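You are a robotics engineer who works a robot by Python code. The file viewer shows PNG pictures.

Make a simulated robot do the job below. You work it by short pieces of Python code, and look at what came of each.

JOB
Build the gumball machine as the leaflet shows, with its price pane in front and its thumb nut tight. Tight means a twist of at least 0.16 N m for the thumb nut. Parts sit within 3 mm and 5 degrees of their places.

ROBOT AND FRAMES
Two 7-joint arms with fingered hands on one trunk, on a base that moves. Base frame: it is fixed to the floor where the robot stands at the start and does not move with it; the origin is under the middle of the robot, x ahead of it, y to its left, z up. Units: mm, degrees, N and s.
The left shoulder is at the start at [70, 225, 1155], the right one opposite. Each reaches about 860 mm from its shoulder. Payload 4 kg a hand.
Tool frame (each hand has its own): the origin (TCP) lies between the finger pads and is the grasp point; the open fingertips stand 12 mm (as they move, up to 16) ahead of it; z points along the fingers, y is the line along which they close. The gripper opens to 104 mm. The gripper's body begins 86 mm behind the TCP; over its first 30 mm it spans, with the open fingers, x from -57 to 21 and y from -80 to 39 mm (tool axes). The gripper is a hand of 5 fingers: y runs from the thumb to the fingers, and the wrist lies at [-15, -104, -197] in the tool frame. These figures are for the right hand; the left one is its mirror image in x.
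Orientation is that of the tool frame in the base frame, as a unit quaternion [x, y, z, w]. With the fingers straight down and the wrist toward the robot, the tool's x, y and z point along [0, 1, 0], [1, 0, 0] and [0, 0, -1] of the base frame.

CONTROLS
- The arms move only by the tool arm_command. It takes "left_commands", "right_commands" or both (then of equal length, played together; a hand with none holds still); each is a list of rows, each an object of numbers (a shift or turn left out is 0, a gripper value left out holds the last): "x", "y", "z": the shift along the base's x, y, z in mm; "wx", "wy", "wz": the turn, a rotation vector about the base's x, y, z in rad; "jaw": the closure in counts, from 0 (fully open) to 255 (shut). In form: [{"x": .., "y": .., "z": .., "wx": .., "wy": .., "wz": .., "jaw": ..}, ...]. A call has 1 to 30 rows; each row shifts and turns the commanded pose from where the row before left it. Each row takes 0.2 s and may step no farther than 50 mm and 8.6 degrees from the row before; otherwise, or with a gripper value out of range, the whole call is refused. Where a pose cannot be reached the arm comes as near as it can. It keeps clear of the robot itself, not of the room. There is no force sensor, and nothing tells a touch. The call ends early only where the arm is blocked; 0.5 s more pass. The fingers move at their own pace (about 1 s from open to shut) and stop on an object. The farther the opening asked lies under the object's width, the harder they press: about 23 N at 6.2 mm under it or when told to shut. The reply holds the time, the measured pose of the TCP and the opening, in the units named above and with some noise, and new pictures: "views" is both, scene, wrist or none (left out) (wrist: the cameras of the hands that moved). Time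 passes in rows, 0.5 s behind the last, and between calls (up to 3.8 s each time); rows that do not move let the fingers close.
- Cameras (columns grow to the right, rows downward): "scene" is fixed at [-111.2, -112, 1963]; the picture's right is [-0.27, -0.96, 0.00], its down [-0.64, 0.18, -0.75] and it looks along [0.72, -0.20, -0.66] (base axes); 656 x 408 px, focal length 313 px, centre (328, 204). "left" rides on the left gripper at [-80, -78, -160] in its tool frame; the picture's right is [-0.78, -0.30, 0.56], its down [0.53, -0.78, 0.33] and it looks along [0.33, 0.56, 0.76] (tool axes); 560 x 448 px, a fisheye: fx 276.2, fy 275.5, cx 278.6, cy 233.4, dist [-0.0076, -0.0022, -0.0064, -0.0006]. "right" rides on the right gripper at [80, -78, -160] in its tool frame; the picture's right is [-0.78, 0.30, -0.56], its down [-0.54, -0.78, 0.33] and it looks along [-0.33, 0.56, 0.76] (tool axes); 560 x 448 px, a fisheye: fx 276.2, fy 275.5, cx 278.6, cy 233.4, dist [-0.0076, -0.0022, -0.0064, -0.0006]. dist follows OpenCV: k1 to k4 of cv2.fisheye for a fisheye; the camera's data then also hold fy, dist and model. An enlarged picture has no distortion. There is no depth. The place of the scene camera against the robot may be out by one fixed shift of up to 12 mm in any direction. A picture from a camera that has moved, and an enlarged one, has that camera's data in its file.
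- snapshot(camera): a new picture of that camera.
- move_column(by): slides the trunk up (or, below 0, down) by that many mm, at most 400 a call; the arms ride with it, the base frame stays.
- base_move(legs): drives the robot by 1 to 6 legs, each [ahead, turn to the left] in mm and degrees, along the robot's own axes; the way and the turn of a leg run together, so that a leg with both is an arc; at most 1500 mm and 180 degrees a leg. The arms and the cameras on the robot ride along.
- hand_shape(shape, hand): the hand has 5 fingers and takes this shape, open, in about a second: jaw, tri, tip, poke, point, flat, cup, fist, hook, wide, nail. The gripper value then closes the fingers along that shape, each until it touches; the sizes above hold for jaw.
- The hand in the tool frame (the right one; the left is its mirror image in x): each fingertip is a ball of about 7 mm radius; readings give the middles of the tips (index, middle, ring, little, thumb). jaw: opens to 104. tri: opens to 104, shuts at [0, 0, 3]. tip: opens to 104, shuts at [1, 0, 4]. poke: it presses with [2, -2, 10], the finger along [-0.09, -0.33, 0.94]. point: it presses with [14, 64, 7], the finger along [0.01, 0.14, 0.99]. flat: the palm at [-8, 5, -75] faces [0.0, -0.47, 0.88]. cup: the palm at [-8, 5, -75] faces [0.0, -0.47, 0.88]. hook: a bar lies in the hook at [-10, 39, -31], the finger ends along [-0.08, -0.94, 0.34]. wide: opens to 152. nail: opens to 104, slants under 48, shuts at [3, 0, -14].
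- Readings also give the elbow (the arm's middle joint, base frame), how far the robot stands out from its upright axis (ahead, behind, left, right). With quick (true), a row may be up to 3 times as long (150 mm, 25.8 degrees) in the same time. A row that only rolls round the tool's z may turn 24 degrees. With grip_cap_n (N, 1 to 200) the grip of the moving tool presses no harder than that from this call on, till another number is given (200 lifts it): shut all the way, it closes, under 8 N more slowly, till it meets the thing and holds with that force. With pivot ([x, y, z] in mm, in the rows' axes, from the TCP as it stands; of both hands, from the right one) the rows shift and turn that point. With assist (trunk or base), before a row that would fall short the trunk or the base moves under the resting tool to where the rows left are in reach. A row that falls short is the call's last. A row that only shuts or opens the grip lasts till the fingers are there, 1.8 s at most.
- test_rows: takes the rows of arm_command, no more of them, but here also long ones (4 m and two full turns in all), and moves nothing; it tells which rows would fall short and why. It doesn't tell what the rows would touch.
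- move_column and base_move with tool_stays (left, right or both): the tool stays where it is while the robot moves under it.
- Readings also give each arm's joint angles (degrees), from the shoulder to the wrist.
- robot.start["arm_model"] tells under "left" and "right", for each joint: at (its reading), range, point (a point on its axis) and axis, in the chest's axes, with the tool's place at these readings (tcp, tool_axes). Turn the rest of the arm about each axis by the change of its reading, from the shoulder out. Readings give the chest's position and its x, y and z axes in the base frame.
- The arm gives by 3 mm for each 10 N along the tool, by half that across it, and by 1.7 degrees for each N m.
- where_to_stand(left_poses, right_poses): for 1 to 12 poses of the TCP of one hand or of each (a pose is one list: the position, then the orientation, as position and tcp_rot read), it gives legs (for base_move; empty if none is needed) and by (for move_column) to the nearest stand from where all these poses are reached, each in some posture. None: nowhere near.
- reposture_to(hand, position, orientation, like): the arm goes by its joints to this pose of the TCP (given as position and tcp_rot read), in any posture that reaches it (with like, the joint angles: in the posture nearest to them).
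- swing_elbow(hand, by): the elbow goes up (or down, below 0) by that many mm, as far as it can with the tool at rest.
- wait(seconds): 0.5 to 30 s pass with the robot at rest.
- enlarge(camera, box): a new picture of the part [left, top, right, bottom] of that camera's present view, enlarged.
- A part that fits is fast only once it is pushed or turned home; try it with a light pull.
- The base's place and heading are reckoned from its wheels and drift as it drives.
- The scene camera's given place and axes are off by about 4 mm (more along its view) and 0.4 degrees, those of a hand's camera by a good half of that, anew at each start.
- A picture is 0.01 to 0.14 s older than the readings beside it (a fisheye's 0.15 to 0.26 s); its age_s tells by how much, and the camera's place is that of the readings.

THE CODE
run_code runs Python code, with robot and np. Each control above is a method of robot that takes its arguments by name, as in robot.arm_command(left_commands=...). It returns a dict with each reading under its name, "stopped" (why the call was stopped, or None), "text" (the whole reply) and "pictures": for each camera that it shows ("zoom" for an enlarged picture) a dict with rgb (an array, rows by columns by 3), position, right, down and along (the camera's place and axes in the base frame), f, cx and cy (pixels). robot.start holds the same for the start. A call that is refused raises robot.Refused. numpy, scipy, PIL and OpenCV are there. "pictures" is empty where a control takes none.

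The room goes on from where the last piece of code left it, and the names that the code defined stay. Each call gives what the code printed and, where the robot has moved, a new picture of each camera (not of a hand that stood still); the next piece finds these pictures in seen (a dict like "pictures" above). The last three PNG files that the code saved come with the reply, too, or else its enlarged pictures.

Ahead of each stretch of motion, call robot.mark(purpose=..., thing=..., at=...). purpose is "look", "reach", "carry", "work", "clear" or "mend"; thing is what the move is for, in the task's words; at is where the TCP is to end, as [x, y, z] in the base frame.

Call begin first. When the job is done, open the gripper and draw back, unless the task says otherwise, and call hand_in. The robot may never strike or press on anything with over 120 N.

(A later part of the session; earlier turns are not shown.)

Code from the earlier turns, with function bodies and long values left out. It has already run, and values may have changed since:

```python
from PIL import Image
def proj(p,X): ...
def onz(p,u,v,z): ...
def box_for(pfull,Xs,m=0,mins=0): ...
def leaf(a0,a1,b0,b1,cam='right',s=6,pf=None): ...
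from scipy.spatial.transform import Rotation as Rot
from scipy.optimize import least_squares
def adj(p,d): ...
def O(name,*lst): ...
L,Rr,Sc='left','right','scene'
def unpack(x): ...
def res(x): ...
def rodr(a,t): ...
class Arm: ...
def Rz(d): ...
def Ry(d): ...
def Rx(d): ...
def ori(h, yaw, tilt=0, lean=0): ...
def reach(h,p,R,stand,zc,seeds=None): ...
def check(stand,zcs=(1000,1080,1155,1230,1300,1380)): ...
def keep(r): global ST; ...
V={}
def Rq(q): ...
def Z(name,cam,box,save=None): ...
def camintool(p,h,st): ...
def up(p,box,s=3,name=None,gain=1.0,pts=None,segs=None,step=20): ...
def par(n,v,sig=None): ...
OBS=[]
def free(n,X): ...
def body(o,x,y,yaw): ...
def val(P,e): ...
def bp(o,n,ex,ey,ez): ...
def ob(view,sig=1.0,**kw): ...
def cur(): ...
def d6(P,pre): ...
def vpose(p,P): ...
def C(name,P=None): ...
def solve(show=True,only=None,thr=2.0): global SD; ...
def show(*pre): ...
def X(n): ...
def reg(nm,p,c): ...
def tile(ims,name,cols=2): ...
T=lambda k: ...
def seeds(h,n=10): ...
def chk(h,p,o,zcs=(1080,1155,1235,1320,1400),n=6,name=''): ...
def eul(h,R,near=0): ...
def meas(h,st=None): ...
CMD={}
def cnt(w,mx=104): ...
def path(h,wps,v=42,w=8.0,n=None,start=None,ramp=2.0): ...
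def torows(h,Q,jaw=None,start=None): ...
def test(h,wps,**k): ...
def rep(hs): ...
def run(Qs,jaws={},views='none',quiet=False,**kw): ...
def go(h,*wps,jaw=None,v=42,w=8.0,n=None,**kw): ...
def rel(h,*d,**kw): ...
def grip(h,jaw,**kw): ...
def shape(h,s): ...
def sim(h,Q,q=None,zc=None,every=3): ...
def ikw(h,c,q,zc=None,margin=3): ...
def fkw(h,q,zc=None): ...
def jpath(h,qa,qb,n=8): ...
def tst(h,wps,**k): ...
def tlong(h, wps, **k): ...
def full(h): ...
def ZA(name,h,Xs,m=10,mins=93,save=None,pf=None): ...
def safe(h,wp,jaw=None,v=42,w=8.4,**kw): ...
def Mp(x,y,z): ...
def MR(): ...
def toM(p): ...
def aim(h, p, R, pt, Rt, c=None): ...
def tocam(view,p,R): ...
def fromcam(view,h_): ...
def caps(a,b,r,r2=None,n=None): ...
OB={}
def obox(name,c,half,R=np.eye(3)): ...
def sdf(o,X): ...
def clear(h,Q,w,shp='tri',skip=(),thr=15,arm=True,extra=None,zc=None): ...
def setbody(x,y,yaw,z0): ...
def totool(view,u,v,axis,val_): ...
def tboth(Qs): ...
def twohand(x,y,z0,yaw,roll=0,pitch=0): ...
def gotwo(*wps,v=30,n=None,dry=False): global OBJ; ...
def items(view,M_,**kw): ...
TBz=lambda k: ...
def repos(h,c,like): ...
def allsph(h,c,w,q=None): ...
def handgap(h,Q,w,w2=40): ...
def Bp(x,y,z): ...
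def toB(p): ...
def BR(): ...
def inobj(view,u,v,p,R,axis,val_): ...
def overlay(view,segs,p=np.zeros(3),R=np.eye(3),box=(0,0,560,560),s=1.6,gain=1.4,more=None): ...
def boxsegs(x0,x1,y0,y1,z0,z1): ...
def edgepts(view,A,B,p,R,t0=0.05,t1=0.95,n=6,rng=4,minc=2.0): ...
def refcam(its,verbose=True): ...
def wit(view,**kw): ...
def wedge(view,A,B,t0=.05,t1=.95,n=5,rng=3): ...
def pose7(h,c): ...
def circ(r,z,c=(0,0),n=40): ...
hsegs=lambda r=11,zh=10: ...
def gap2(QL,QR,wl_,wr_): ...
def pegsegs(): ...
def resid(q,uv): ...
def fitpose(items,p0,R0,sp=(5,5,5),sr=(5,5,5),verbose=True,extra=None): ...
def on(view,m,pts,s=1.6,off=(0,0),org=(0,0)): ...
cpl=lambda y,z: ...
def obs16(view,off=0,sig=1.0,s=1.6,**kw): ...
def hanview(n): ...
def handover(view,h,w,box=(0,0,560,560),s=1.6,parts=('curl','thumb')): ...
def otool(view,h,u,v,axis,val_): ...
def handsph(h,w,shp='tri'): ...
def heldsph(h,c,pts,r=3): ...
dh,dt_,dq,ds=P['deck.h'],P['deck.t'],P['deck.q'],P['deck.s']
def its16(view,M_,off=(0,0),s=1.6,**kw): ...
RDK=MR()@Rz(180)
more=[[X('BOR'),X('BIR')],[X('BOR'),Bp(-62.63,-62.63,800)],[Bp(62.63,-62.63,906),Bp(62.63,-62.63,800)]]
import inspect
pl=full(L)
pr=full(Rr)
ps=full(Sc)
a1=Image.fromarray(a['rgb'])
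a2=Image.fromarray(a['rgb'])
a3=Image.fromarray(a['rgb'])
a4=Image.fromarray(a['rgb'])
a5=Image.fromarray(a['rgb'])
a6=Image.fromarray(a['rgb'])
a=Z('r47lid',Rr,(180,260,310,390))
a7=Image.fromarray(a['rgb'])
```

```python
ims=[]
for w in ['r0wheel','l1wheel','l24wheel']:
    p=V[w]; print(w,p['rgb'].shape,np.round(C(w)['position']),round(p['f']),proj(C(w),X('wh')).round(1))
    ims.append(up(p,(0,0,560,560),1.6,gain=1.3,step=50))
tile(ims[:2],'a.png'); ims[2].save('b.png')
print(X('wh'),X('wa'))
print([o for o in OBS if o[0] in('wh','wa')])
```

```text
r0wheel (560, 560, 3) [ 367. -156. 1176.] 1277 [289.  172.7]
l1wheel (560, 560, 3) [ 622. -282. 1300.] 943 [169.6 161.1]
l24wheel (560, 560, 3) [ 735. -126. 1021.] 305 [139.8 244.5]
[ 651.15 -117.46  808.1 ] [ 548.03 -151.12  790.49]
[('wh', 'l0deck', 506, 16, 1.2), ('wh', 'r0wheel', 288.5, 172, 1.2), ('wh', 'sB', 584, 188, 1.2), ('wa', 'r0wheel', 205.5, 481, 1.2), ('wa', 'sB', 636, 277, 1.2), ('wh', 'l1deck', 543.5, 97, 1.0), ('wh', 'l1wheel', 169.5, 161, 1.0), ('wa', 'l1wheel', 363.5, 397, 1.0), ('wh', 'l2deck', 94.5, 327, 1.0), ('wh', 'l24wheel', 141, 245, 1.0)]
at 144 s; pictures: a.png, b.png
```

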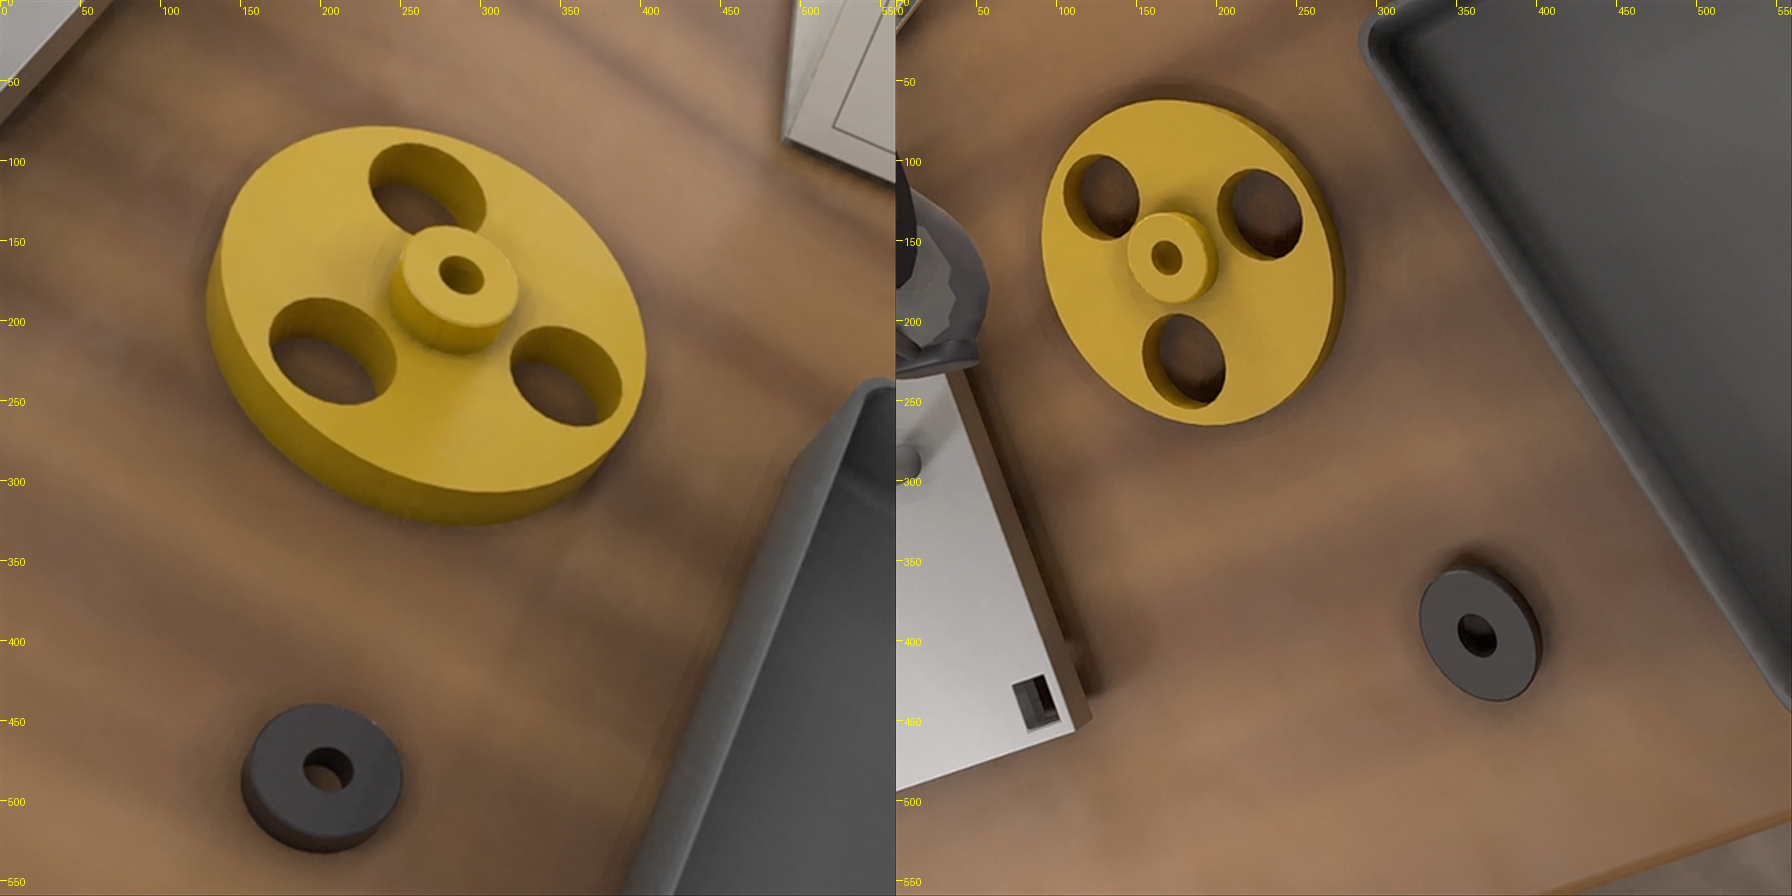

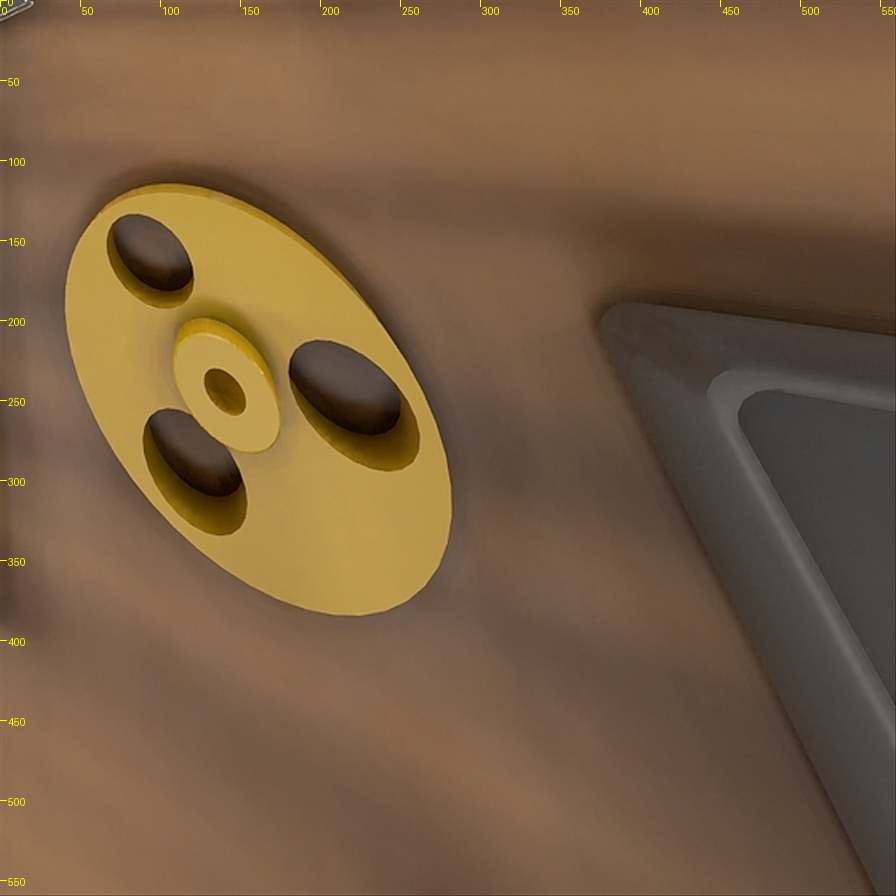

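```python
from scipy.ndimage import gaussian_filter, map_coordinates
def imf(view):
    if '_f' not in V[view]: V[view]['_f']=gaussian_filter(np.sqrt(V[view]['rgb'].astype(float)*255),(0.7,0.7,0))
    return V[view]['_f']
def snap_edges(view,Xs,Ts,rng=4,minc=1.5,c=None,half=2):
    # Xs world points on an edge, Ts points a little farther along it; returns index, edge pixel, normal
    c=c or C(view); im=imf(view); U=proj(c,Xs); T=proj(c,Ts)-U; T/=np.linalg.norm(T,axis=1)[:,None]+1e-12; N=np.c_[-T[:,1],T[:,0]]; out=[]
    s=np.arange(-rng-1,rng+1.01,0.25); k=np.arange(-half,half+1)
    for i,(u,tg,nr) in enumerate(zip(U,T,N)):
        if not(4<u[0]<im.shape[1]-4 and 4<u[1]<im.shape[0]-4): continue
        pts=u+s[:,None,None]*nr+k[None,:,None]*tg
        pr=np.stack([map_coordinates(im[...,ch],[pts[...,1]-0.5,pts[...,0]-0.5],order=1).mean(1) for ch in range(3)],1)
        g=np.linalg.norm(np.gradient(pr,0.25,axis=0),axis=1); gw=g*np.exp(-0.5*(s/(1.2*rng))**2); j0=np.argmax(gw[4:-4])+4
        if g[j0]<minc or g[j0]<g[j0-1] or g[j0]<g[j0+1]-0.3: continue
        j=slice(max(j0-4,0),j0+5); wgt=np.maximum(g[j]-0.6*g[j0],0); out.append((i,u+nr*(s[j]@wgt/wgt.sum()),nr))
    return out
def fitmodel(model,x0,sig,views,rngs=(6,4,3,2),shift=0.0,verbose=True,minc=1.5,pts=None,wt=0.5):
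    # model(x,view)-> (Xs,Ts) edge samples in world; x0,sig dicts; shift: prior (mm) of a free sideways shift of each view
    keys=list(x0); mu=np.array([x0[k] for k in keys],float); sg=np.array([sig.get(k,20.) for k in keys]); x=np.r_[mu,np.zeros(2*len(views))]; n=len(keys)
    C0={w:C(w) for w in set(views)|set(p[0] for p in pts or [])}
    def cam(w,x):
        c=dict(C0[w]); 
        if w in views: i=views.index(w); c['position']=c['position']+shift*(x[n+2*i]*np.array(c['right'])+x[n+2*i+1]*np.array(c['down']))
        return c
    for rg in rngs:
        d=dict(zip(keys,x)); E={w:snap_edges(w,*model(d,w),rng=rg,c=cam(w,x),minc=minc) for w in views} if rg else {w:[] for w in views}
        def f(x):
            d=dict(zip(keys,x)); r=[]
            for w in views:
                if not E[w]: continue
                Xs,_=model(d,w); I=[e[0] for e in E[w]]; r+=list(wt*((proj(cam(w,x),Xs[I])-np.array([e[1] for e in E[w]]))*np.array([e[2] for e in E[w]])).sum(1))
            for w,fn,uv in pts or []: r+=list(proj(cam(w,x),np.array(fn(d),float))-uv)
            return np.r_[r,(x[:n]-mu)/sg,x[n:]]
        s=least_squares(f,x,loss='cauchy' if rg else 'soft_l1',f_scale=max(0.35*rg*wt,0.4) if rg else 2); x=s.x
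    sd=np.sqrt(np.diag(np.linalg.inv(s.jac.T@s.jac))); d=dict(zip(keys,x))
    if verbose: print(' '.join(f'{k}={d[k]:.2f}±{e:.2f}' for k,e in zip(keys,sd)),'| shifts',(shift*x[n:]).round(1),'n',[len(E[w]) for w in views],'med',np.median(np.abs(s.fun[:-len(x)]))/wt)
    global LASTC; LASTC={w:cam(w,x) for w in views}
    return d
def cs(r,z,c=(0,0),n=24,a0=0,a1=360):
    a=np.radians(np.linspace(a0,a1,n,endpoint=(a1-a0)<360)); f=lambda a:np.c_[c[0]+r*np.cos(a),c[1]+r*np.sin(a),np.full(len(a),z)]
    return f(a),f(a+0.01)
def ls(A,B,n=8,t0=0.06,t1=0.94):
    A=np.array(A,float);B=np.array(B,float); t=np.linspace(t0,t1,n)[:,None]; return A+(B-A)*t,A+(B-A)*(t+0.002)
def cat(parts,p=np.zeros(3),R=np.eye(3)): return np.vstack([a for a,b in parts])@R.T+p,np.vstack([b for a,b in parts])@R.T+p
def pR(d): return np.array([d['x'],d['y'],d['z']]),Rot.from_euler('xyz',[d.get('rx',0),d.get('ry',0),0],degrees=True).as_matrix()@Rz(d.get('yaw',0))
def showfit(model,d,w,box=(0,0,560,560),s=1.6,gain=1.4,c=None):
    c=c or LASTC.get(w) or C(w); return up(V[w],box,s,pts=proj(c,model(d,w)[0]),gain=gain,step=50)
def wheelm(d,w):
    p,R=pR(d)   # origin: centre of the disc's top face
    parts=[cs(d['R'],0,n=48),cs(d['rh'],d['hh']),cs(d['rb'],d['hh'],n=12)]+[cs(d['ro'],0,(d['e']*np.cos(a),d['e']*np.sin(a))) for a in np.radians([0,120,240])]
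    o=R.T@(C(w)['position']-p) if w not in _cp else R.T@(_cp[w]-p); _cp[w]=R@o+p
    if np.hypot(*o[:2])>2*d['R']:
        az=np.degrees(np.arctan2(o[1],o[0])); parts.append(cs(d['R'],-d['t'],n=12,a0=az-45,a1=az+45))
    return cat(parts,p,R)
_cp={}
for w,uvs in [('r0wheel',[(267,120),(208,219),(353,234)]),('l1wheel',[(128,123),(227,134),(180,225)])]:
    print([ (round(float(np.degrees(np.arctan2(q[1],q[0])))),round(float(np.hypot(*q[:2])),1)) for q in [onz(C(w),u,v,796)-X('wh') for u,v in uvs]])
```

```text
[(37, 28.4), (155, 28.0), (-83, 27.2)]
[(37, 28.2), (-84, 27.7), (156, 27.8)]
at 144 s; pictures: none, as the robot has not moved
```

```python
W0=dict(x=651.1,y=-117.5,z=796,yaw=36.5,R=45,rh=12.7,hh=12,rb=5,ro=13,e=28,t=15)
WH=fitmodel(wheelm,W0,dict(),['r0wheel','l1wheel','l24wheel'],shift=0.5,rngs=(7,5,3,2))
tile([showfit(wheelm,WH,w,s=1.1) for w in ['r0wheel','l1wheel','l24wheel']],'a.png',cols=3)
```

```text
x=651.10±0.30 y=-117.43±0.35 z=796.33±0.51 yaw=36.32±0.16 R=43.91±0.10 rh=11.88±0.14 hh=11.71±0.32 rb=4.57±0.16 ro=12.33±0.06 e=27.94±0.09 t=15.44±0.49 | shifts [ 0.1  0.   0.  -0.  -0.4  0. ] n [151, 156, 134] med 0.09289836619002137
at 144 s; pictures: a.png
```

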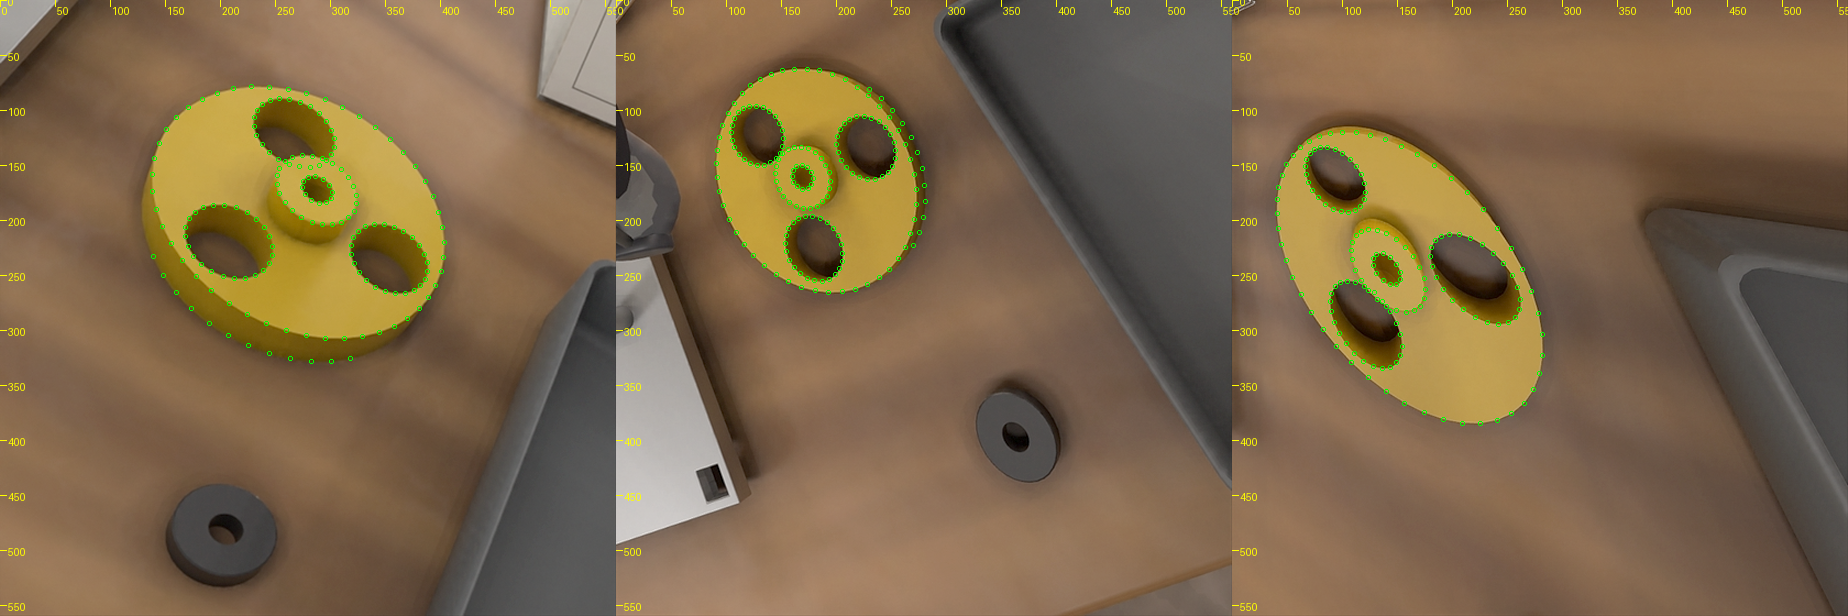

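```python
DZ=920.2
obox('deck',Mp(0,0,DZ-6.8),(74.6,74.6,6.8),MR())
obox('pinL',Mp(0,52,DZ+20),(5,5,21),MR()); obox('pinR',Mp(0,-52,DZ+20),(5,5,21),MR())
obox('wheel',(651.1,-117.4,788.5),(31,31,7.8),Rz(-24))
obox('washer',(548,-151,785.6),(12,12,5))
def tcp_for(h,ball,yaw,tilt,lean=0,zt=3.5):
    # TCP pose such that the middle between the pads (ball centres) is at ball
    R=ori(h,yaw,tilt,lean); return np.r_[np.array(ball,float)-R@[0,0,zt],yaw,tilt,lean]
for t in (20,23,25,28):
    g=tcp_for(L,Mp(0,0,DZ+8+9*np.sin(np.radians(t))),6.15,t); print(t,g.round(1)); clear(L,np.array([g+[0,0,z,0,0,0] for z in range(0,160,20)]),87,thr=16,skip=('deck',))
TW=24
GW=tcp_for(L,(651.1,-117.4,780.6+8.2+9*np.sin(np.radians(TW))),-23.7,TW); print(GW)
clear(L,GW,102,skip=('wheel',),thr=30)
c0=CMD[L].copy()
wp=[c0+[0,0,22,0,0,0],c0+[0,10,60,0,0,0],(695,-400,995,2,28,0),(662,-220,930,-16,25,0),GW+[0,0,45,0,0,0]]
Q=path(L,wp,v=40); print(len(Q)); clear(L,Q,99,thr=25); print(tlong(L,wp+[GW]))
```

```text
20 [ 684.8 -481.4  934.6    6.2   20.     0. ]
clear: curl/pinL -4@0, palm/rod 6@0, fing/rod 13@0, thumb/rod 14@0
23 [ 684.8 -481.3  934.9    6.2   23.     0. ]
clear: curl/pinL -5@0, palm/rod 11@0, fing/rod 15@0
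25 [ 684.8 -481.2  935.2    6.2   25.     0. ]
clear: curl/pinL -5@0, palm/rod 14@0
28 [ 684.7 -481.   935.5    6.2   28.     0. ]
clear: curl/pinL -5@0
[ 651.67 -116.1   795.66  -23.7    24.      0.  ]
clear: fing/table 1@0, thumb/table 5@0, fing/tray 24@0, fing/leaflet 25@0, curl/table 28@0
14
clear: thumb/deck -3@0, fing/deck 3@0, curl/pinL 8@0, thumb/rod 10@0, thumb/pinL 15@0, curl/deck 16@0, fing/bodyB 19@0
15 rows: every row is in reach
at 144 s; pictures: scene
```

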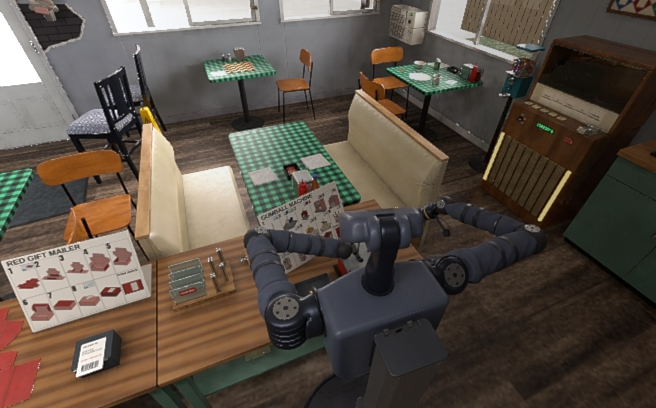

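```python
for yw in (-10,-20,-30,-40):
    g=tcp_for(L,Mp(0,0,DZ+8+9*np.sin(np.radians(TW))),yw,TW); print(yw,g.round(1)); clear(L,np.array([g+[0,0,z,0,0,0] for z in range(0,160,20)]),100,thr=20,skip=('deck',))
    gw=tcp_for(L,(651.1,-117.4,780.6+8.2+9*np.sin(np.radians(TW))),yw-29.85,TW); clear(L,gw,102,skip=('wheel','table'),thr=30)
    q=ikw(L,gw,ST['left_joint angles']); print(q[0].round(0),np.round(q[1:3],1)); q=ikw(L,g+[0,0,170,0,0,0],ST['left_joint angles']); print(q[0].round(0),np.round(q[1:3],1)); q=ikw(L,g,ST['left_joint angles']); print(q[0].round(0),np.round(q[1:3],1))
print([j['range'] for j in robot.start['arm_model']['left']['joints']] if 'joints' in robot.start['arm_model']['left'] else robot.start['arm_model']['left'])
```

```text
-10 [ 685.2 -481.2  935.1  -10.    24.     0. ]
clear: curl/pinL 5@0, palm/rod 12@0, fing/bodyB 15@0, fing/rod 16@0, thumb/rod 19@0
clear: fing/tray 13@0, fing/leaflet 25@0
[  90.   55. -142.   97.   -2.   17.  100.] [0. 0.]
[ 110.   13. -101.  113.   64.  -57.  109.] [0.2 0. ]
[  92.    9. -114.  109.   36.  -53.  122.] [0.1 0. ]
-20 [ 685.4 -481.3  935.1  -20.    24.     0. ]
clear: curl/pinL 11@0, palm/rod 11@0, fing/bodyB 15@0, fing/rod 16@0, thumb/rod 19@0
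clear: fing/tray 8@0, fing/leaflet 30@0
[  89.   52. -142.   92.   -7.   26.  101.] [0. 0.]
[ 113.   14. -105.  111.   71.  -45.   96.] [0. 0.]
[  94.   10. -117.  107.   38.  -41.  113.] [0. 0.]
-30 [ 685.6 -481.4  935.1  -30.    24.     0. ]
clear: palm/rod 11@0, fing/bodyB 16@0, curl/pinL 17@0, fing/rod 17@0, thumb/pinL 17@0, thumb/rod 20@0
clear: fing/tray 4@0
[  88.   49. -139.   87.  -13.   35.  100.] [0. 0.]
[ 117.   14. -111.  107.   83.  -34.   80.] [0.2 0. ]
[  99.    9. -122.  104.   44.  -28.  104.] [0. 0.]
-40 [ 685.8 -481.5  935.1  -40.    24.     0. ]
clear: thumb/pinL 11@0, palm/rod 11@0, fing/rod 17@0, fing/bodyB 19@0
clear: fing/tray 2@0
[  88.   45. -140.   82.  -14.   42.   96.] [0.1 0. ]
[ 120.   13. -115.  103.  104.  -26.   53.] [0. 0.]
[ 105.    5. -130.   99.   51.  -12.   97.] [0. 0.]
{'at': [70.71, 37.07, -45.91, 127.58, 55.68, -115.17, 65.24], 'range': [[-66.0, 170.0], [-23.0, 147.0], [-147.0, 147.0], [2.0, 144.0], [-164.0, 164.0], [-115.0, 115.0], [-172.0, 172.0]], 'point': [[69.8, 155.1, 0.1], [69.8, 225.1, 0.1], [144.4, 284.7, -26.0], [331.1, 412.5, -76.6], [355.5, 333.6, -18.2], [365.3, 160.3, 101.5], [398.4, 160.3, 57.6]], 'axis': [[0.0, -1.0, 0.0], [0.3302, 0.0, 0.9439], [-0.7531, -0.6028, 0.2635], [0.1586, -0.5551, -0.8165], [-0.0467, 0.8218, -0.5678], [-0.7251, -0.4189, -0.5466], [-0.602, 0.0001, 0.7985]], 'slides': [False, False, False, False, False, False, False], 'tcp': [469.8, 145.3, -95.7], 'tool_axes': [[0.0, 1.0, -0.0001], [1.0, 0.0, 0.0002], [0.0002, -0.0001, -1.0]]}
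at 144 s; pictures: none, as the robot has not moved
```

```python
YM=-17; GW=tcp_for(L,(651.1,-117.4,780.6+8.2+9*np.sin(np.radians(TW))),YM-29.85,TW)
c0=CMD[L].copy()
wp=[c0+[0,0,24,0,0,0],c0+[-1,10,62,0,0,0],(695,-400,995,-6,28,0),(662,-220,925,-34,25,0),GW+[0,0,42,0,0,0]]
Q=path(L,wp,v=40); clear(L,Q,99,thr=22); t=tlong(L,wp+[GW]); print(t)
if 'every row' in t:
    robot.mark(purpose='clear',thing='deck',at=(c0[:3]+[0,0,24]).tolist())
    grip(L,cnt(99,102))
    a=Z('r48deck',Rr,(120,30,320,230)); 
    robot.mark(purpose='reach',thing='wheel',at=GW[:3].tolist())
    Q0=path(L,[c0+[0,0,6,0,0,0]],n=1)
    Q=path(L,wp,v=40,ramp=3); j=[cnt(99,102)]*4+[0]
    run({L:Q},{L:j})
    Z('r49deck',Rr,(120,30,320,230)); ZA('l49wheel',L,np.array(circ(50,796,(651,-117))),m=6)
    tile([up(V['r49deck'],(0,0,560,560),1.6,gain=1.3,step=50),showfit(wheelm,WH,'l49wheel')],'a.png')
```

```text
clear: thumb/deck -3@0, fing/deck 3@0, curl/pinL 8@0, thumb/rod 10@0, thumb/pinL 15@0, curl/deck 16@0, fing/bodyB 19@0
15 rows: every row is in reach
left at [ 712.4 -479.5  916.3    6.7   29.3   -0.7] err [-0.3 -0.6 -0.5  0.1  0.1 -0.2] w 95.0 q [  85.    8. -112.  106.   29.  -63.  136.] elb [ 617.  -95. 1194.] zc 1232.0
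tips [[-8.8, 56.9, 3.0], [9.2, 56.9, 4.0], [25.0, -7.1, -56.4], [36.1, -8.5, -61.8], [-0.2, -58.0, 2.5]] 
left at [ 651.7 -115.9  837.9  -46.6   24.2   -0.2] err [-0.4  0.5  0.2  0.3  0.2 -0.2] w 97.9 q [  74.   65. -111.   98.  130.  -32.  -42.] elb [ 433.  162. 1186.] zc 1237.4
at 155 s; pictures: scene, left, a.png
```

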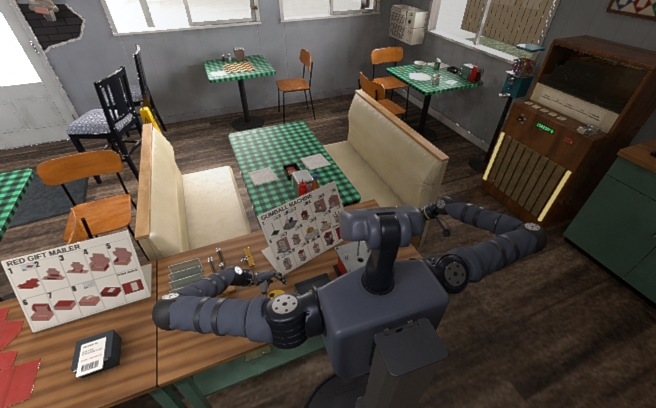

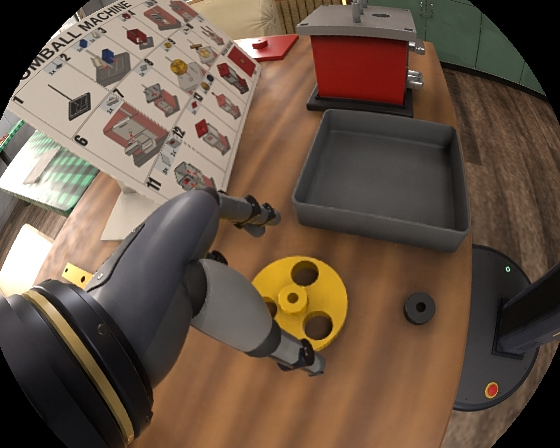

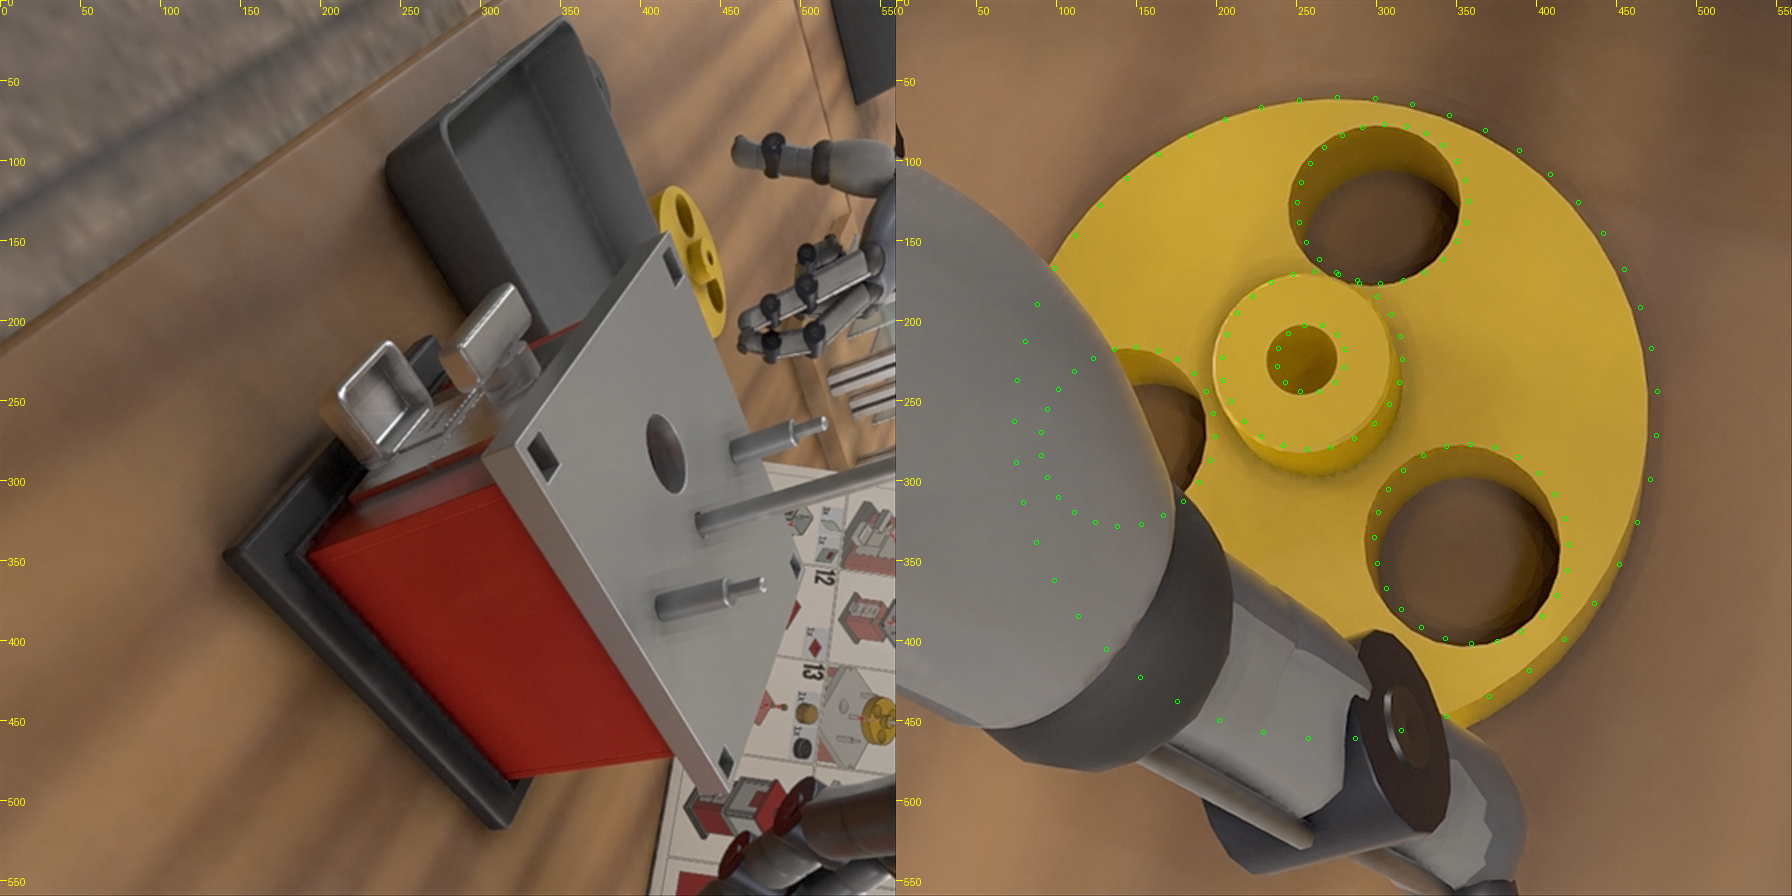

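```python
Z('l49body',L,(295,0,435,140)); Z('l49wash',L,(372,262,465,355))
print(ST['left_fingertips'])
dsegs=boxsegs(-74.6,74.6,-74.6,74.6,-13.6,0)
tile([overlay('l49body',dsegs,Mp(0,0,DZ),MR()),overlay('r49deck',dsegs+[circ(13.8,0,(-29.2,0)),circ(5.2,0)],Mp(0,0,DZ),MR())],'a.png')
tile([up(V['l49body'],(0,0,560,560),1.6,gain=1.5,step=50),up(V['l49wash'],(0,0,560,560),1.6,gain=1.5,step=50)],'b.png')
tight={k:0.3 for k in WH}; tight.update(x=3,y=3,z=0.6,yaw=3)
W2=fitmodel(wheelm,WH,tight,['l49wheel'],rngs=(7,5,3,2))
```

```text
[[-8.9, 57.6, 3.0], [9.2, 58.7, 3.4], [25.0, -7.1, -56.4], [36.1, -8.5, -61.8], [0.4, -58.8, 2.6]]
x=652.11±0.16 y=-116.67±0.15 z=796.35±0.55 yaw=36.36±0.18 R=43.91±0.13 rh=11.94±0.11 hh=11.68±0.26 rb=4.64±0.17 ro=12.41±0.07 e=27.93±0.11 t=15.44±0.30 | shifts [0. 0.] n [117] med 0.08221444706925
at 157 s; pictures: a.png, b.png
```

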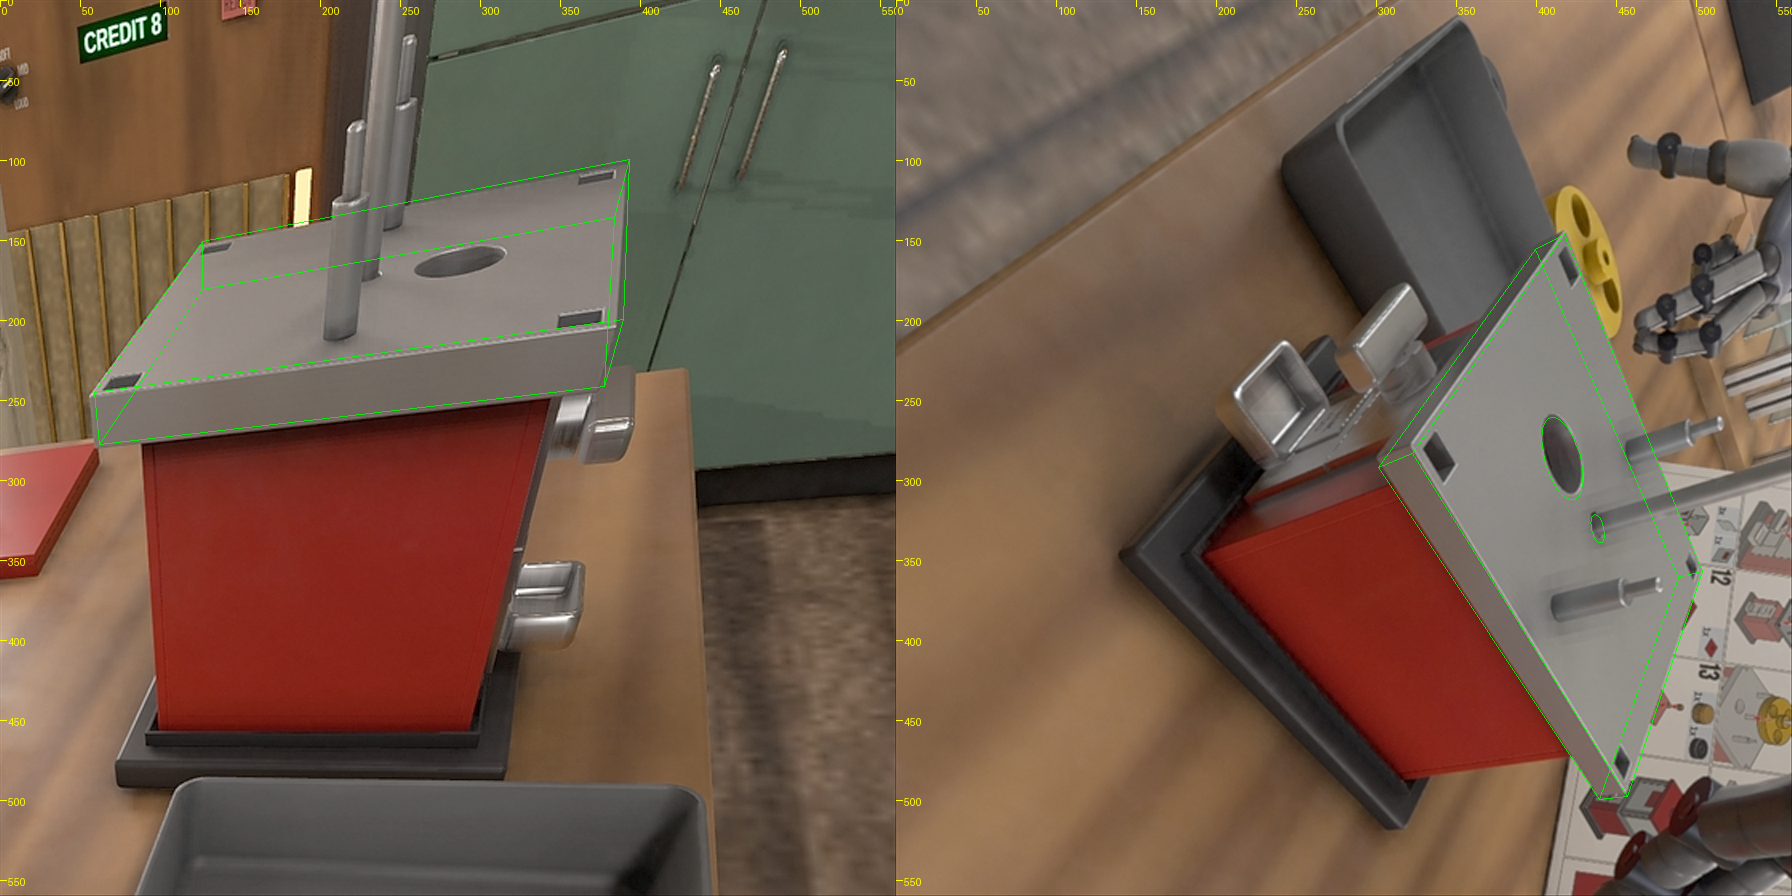

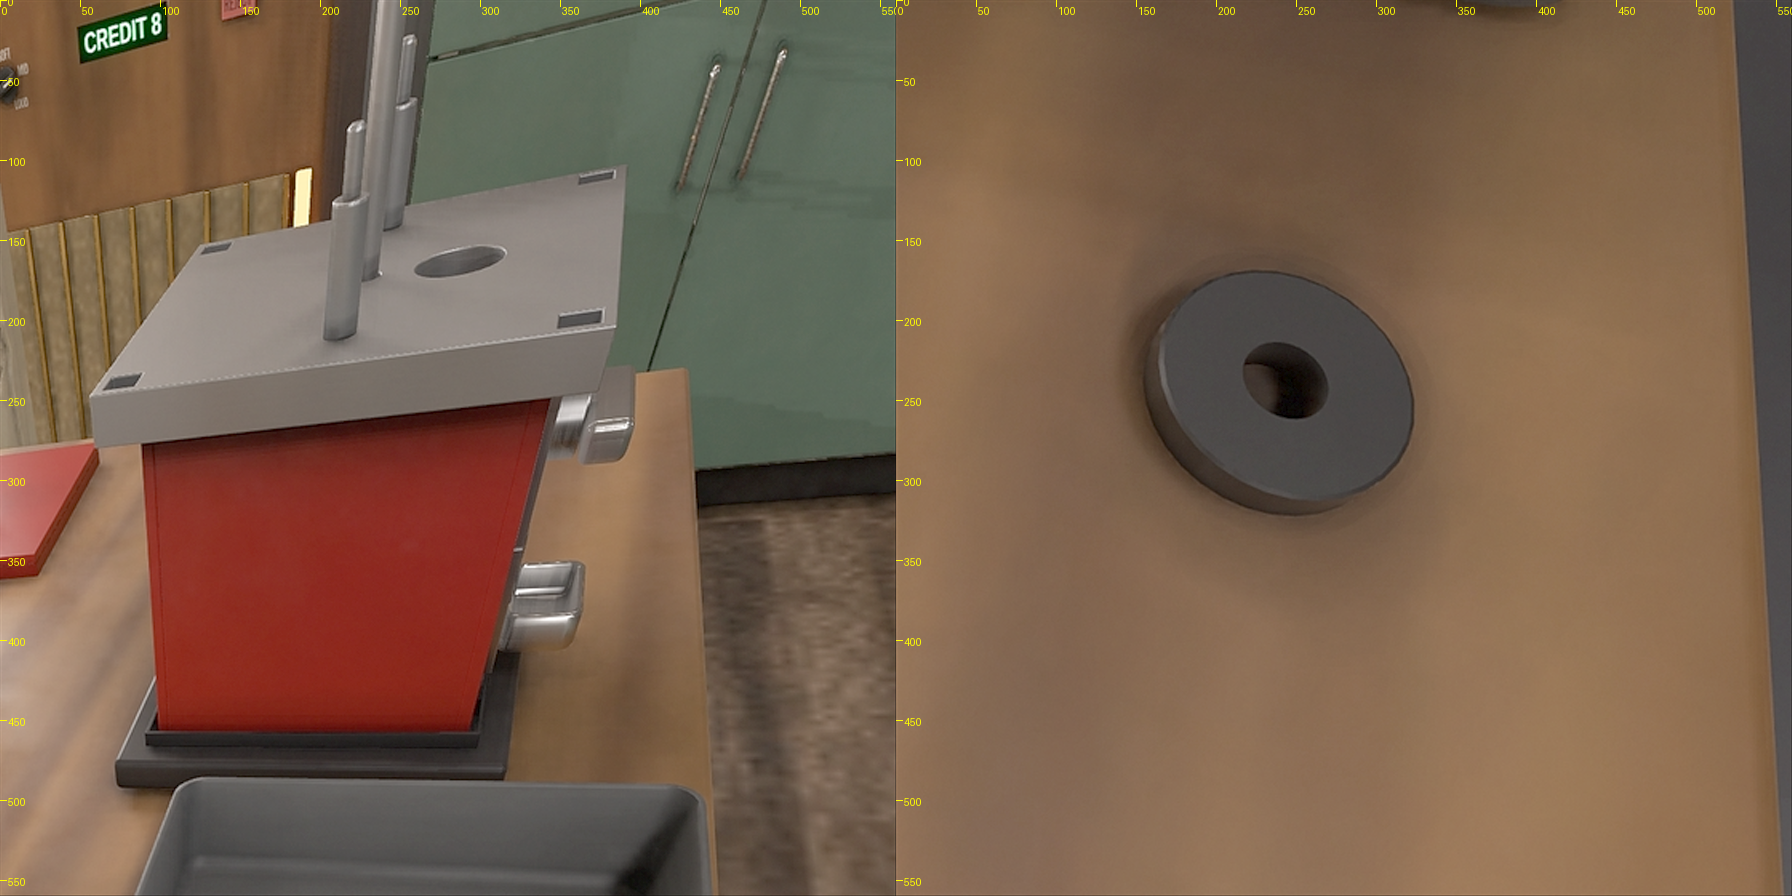

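```python
GW=tcp_for(L,(651.8,-116.9,780.6+8.4+9*np.sin(np.radians(TW))),YM-29.85,TW,zt=3.2)
robot.mark(purpose='reach',thing='wheel',at=GW[:3].tolist())
go(L,GW,v=14,jaw=0)
grip(L,cnt(76,102))
ZA('l50wheel',L,np.array(circ(50,796,(651,-117))),m=6); Z('r50wheel',Rr,(235,50,328,143))
tight={k:0.1 for k in WH}; tight.update(x=3,y=3,z=1,yaw=3,rx=2,ry=2)
W2=fitmodel(wheelm,dict(WH,rx=0,ry=0),tight,['l50wheel'],rngs=(9,7,5,3,2))
tile([showfit(wheelm,W2,'l50wheel'),up(V['r50wheel'],(0,0,560,560),1.6,gain=1.3)],'a.png')
```

```text
left at [ 653.4 -116.9  796.4  -46.6   24.2   -0.2] err [ 0.7 -0.9  0.8  0.3  0.2 -0.2] w 97.9 q [  69.   61. -110.   93.  134.  -30.  -49.] elb [ 442.  155. 1161.] zc 1235.1
left at [ 652.7 -116.4  797.1  -46.6   24.1   -0.1] err [-0.  -0.4  1.5  0.3  0.1 -0.1] w 81.8 q [  69.   61. -110.   93.  134.  -30.  -49.] elb [ 442.  155. 1161.] zc 1235.2
tips [[-9.2, 46.5, 4.3], [8.7, 47.2, 3.5], [24.6, -7.0, -61.2], [36.4, -6.8, -65.9], [-0.4, -47.2, 3.3]] 
x=651.37±0.17 y=-117.36±0.19 z=796.84±0.57 yaw=36.48±0.19 R=43.91±0.09 rh=11.90±0.11 hh=11.70±0.10 rb=4.59±0.11 ro=12.41±0.07 e=27.94±0.08 t=15.44±0.10 rx=-0.05±0.42 ry=-0.06±0.38 | shifts [0. 0.] n [108] med 0.10520719109831655
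at 160 s; pictures: scene, left, a.png
```

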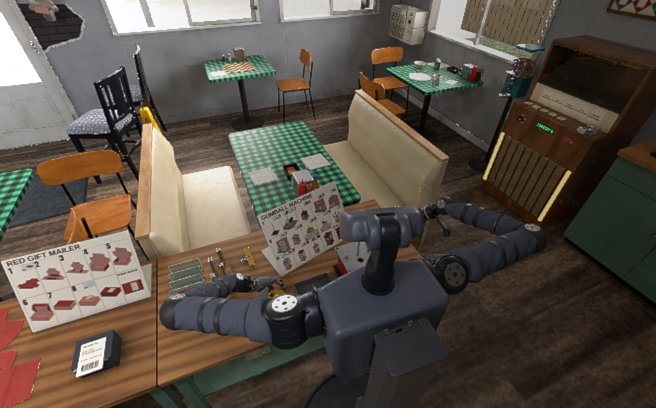

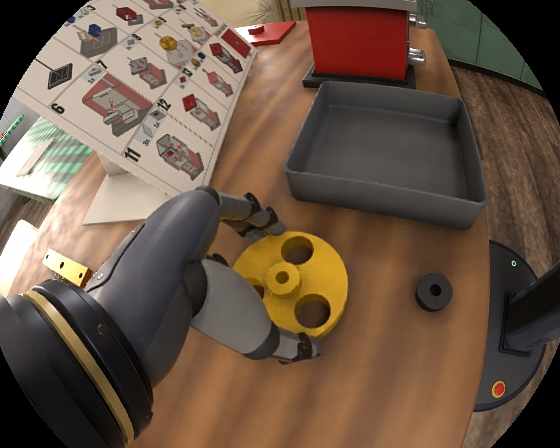

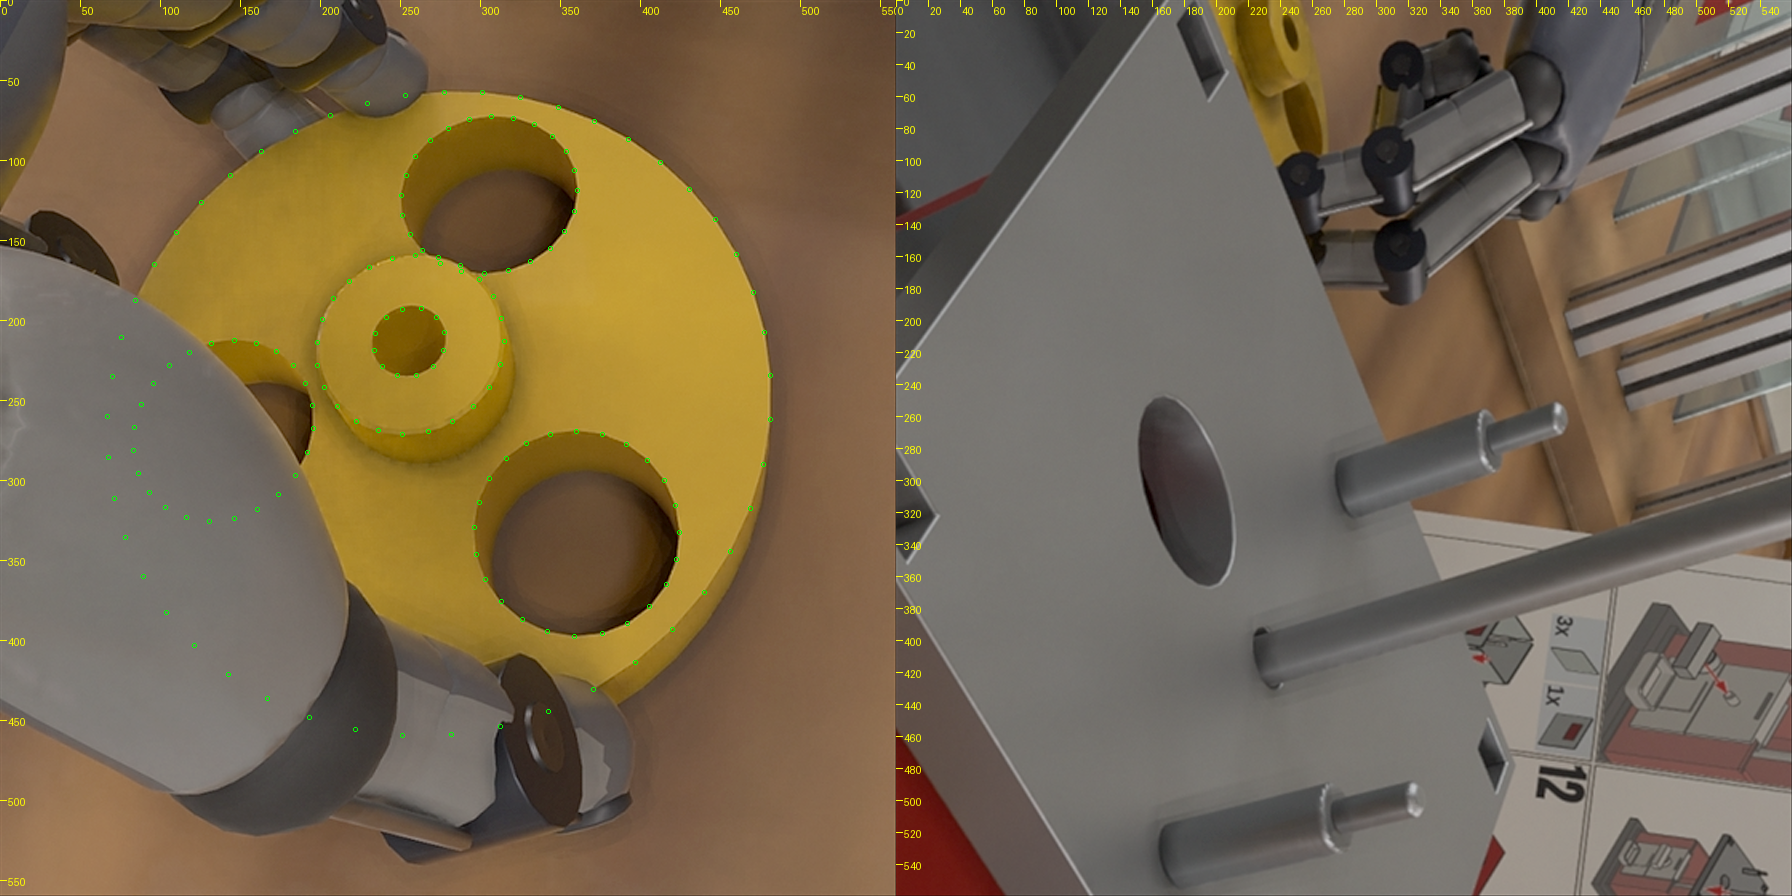

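```python
hW=tocam('l50wheel',*pR(W2))
pw,Rw=pR(W2); RT=Rz(186.15-120-0.0)  # hole at 66.15 -> another at 186.15
ABOVE=aim(L,pw,Rz(W2['yaw']),Mp(0,0,1074.1+15.5+12),Rz(66.15)); print(ABOVE.round(1))
robot.mark(purpose='carry',thing='wheel',at=(ABOVE[:3]-[0,0,166]).tolist())
rel(L,0,0,22,v=12)
def held_fit(view,model,d0,hcam,sig,h=L,Xs=None,m=8,rngs=(9,7,5,3,2),**kw):
    p,R=fromcam(view,hcam); d=dict(d0); e=Rot.from_matrix(R).as_euler('ZXY',degrees=True)
    d.update(setp(p,R)); s={k:0.03 for k in d}; s.update(sig); return fitmodel(model,d,s,[view],rngs=rngs,**kw)
def setp(p,R):
    z=R[:,2]; ry=np.degrees(np.arctan2(z[0],z[2])); rx=-np.degrees(np.arcsin(z[1])); T=Rot.from_euler('xyz',[rx,ry,0],degrees=True).as_matrix(); M_=T.T@R
    return dict(x=p[0],y=p[1],z=p[2],rx=rx,ry=ry,yaw=np.degrees(np.arctan2(M_[1,0],M_[0,0])))
FREE=dict(x=3,y=3,z=3,rx=4,ry=4,yaw=4)
bw=box_for(full(L),np.array(circ(50,818,(651,-117))),6,93)
Z('l51wheel',L,bw)
W3=held_fit('l51wheel',wheelm,W2,hW,FREE); print({k:round(v,2) for k,v in setp(*fromcam('l51wheel',hW)).items()})
showfit(wheelm,W3,'l51wheel').save('a.png')
```

```text
[ 685.5 -480.8 1100.3  -17.2   24.     0. ]
left at [ 651.2 -115.4  818.2  -46.6   24.1   -0.1] err [-1.5  0.6  0.6  0.3  0.1 -0.1] w 81.8 q [  72.   63. -111.   96.  132.  -30.  -45.] elb [ 438.  157. 1176.] zc 1235.2
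x=650.54±0.13 y=-115.27±0.16 z=817.45±0.47 yaw=36.00±0.19 R=43.91±0.03 rh=11.90±0.03 hh=11.70±0.03 rb=4.59±0.03 ro=12.41±0.03 e=27.94±0.03 t=15.44±0.03 rx=-1.32±0.42 ry=1.28±0.39 | shifts [0. 0.] n [109] med 0.09515317282561829
{'x': np.float64(650.71), 'y': np.float64(-115.81), 'z': np.float64(817.36), 'rx': np.float64(-0.05), 'ry': np.float64(0.01), 'yaw': np.float64(36.43)}
at 162 s; pictures: scene, left, a.png
```

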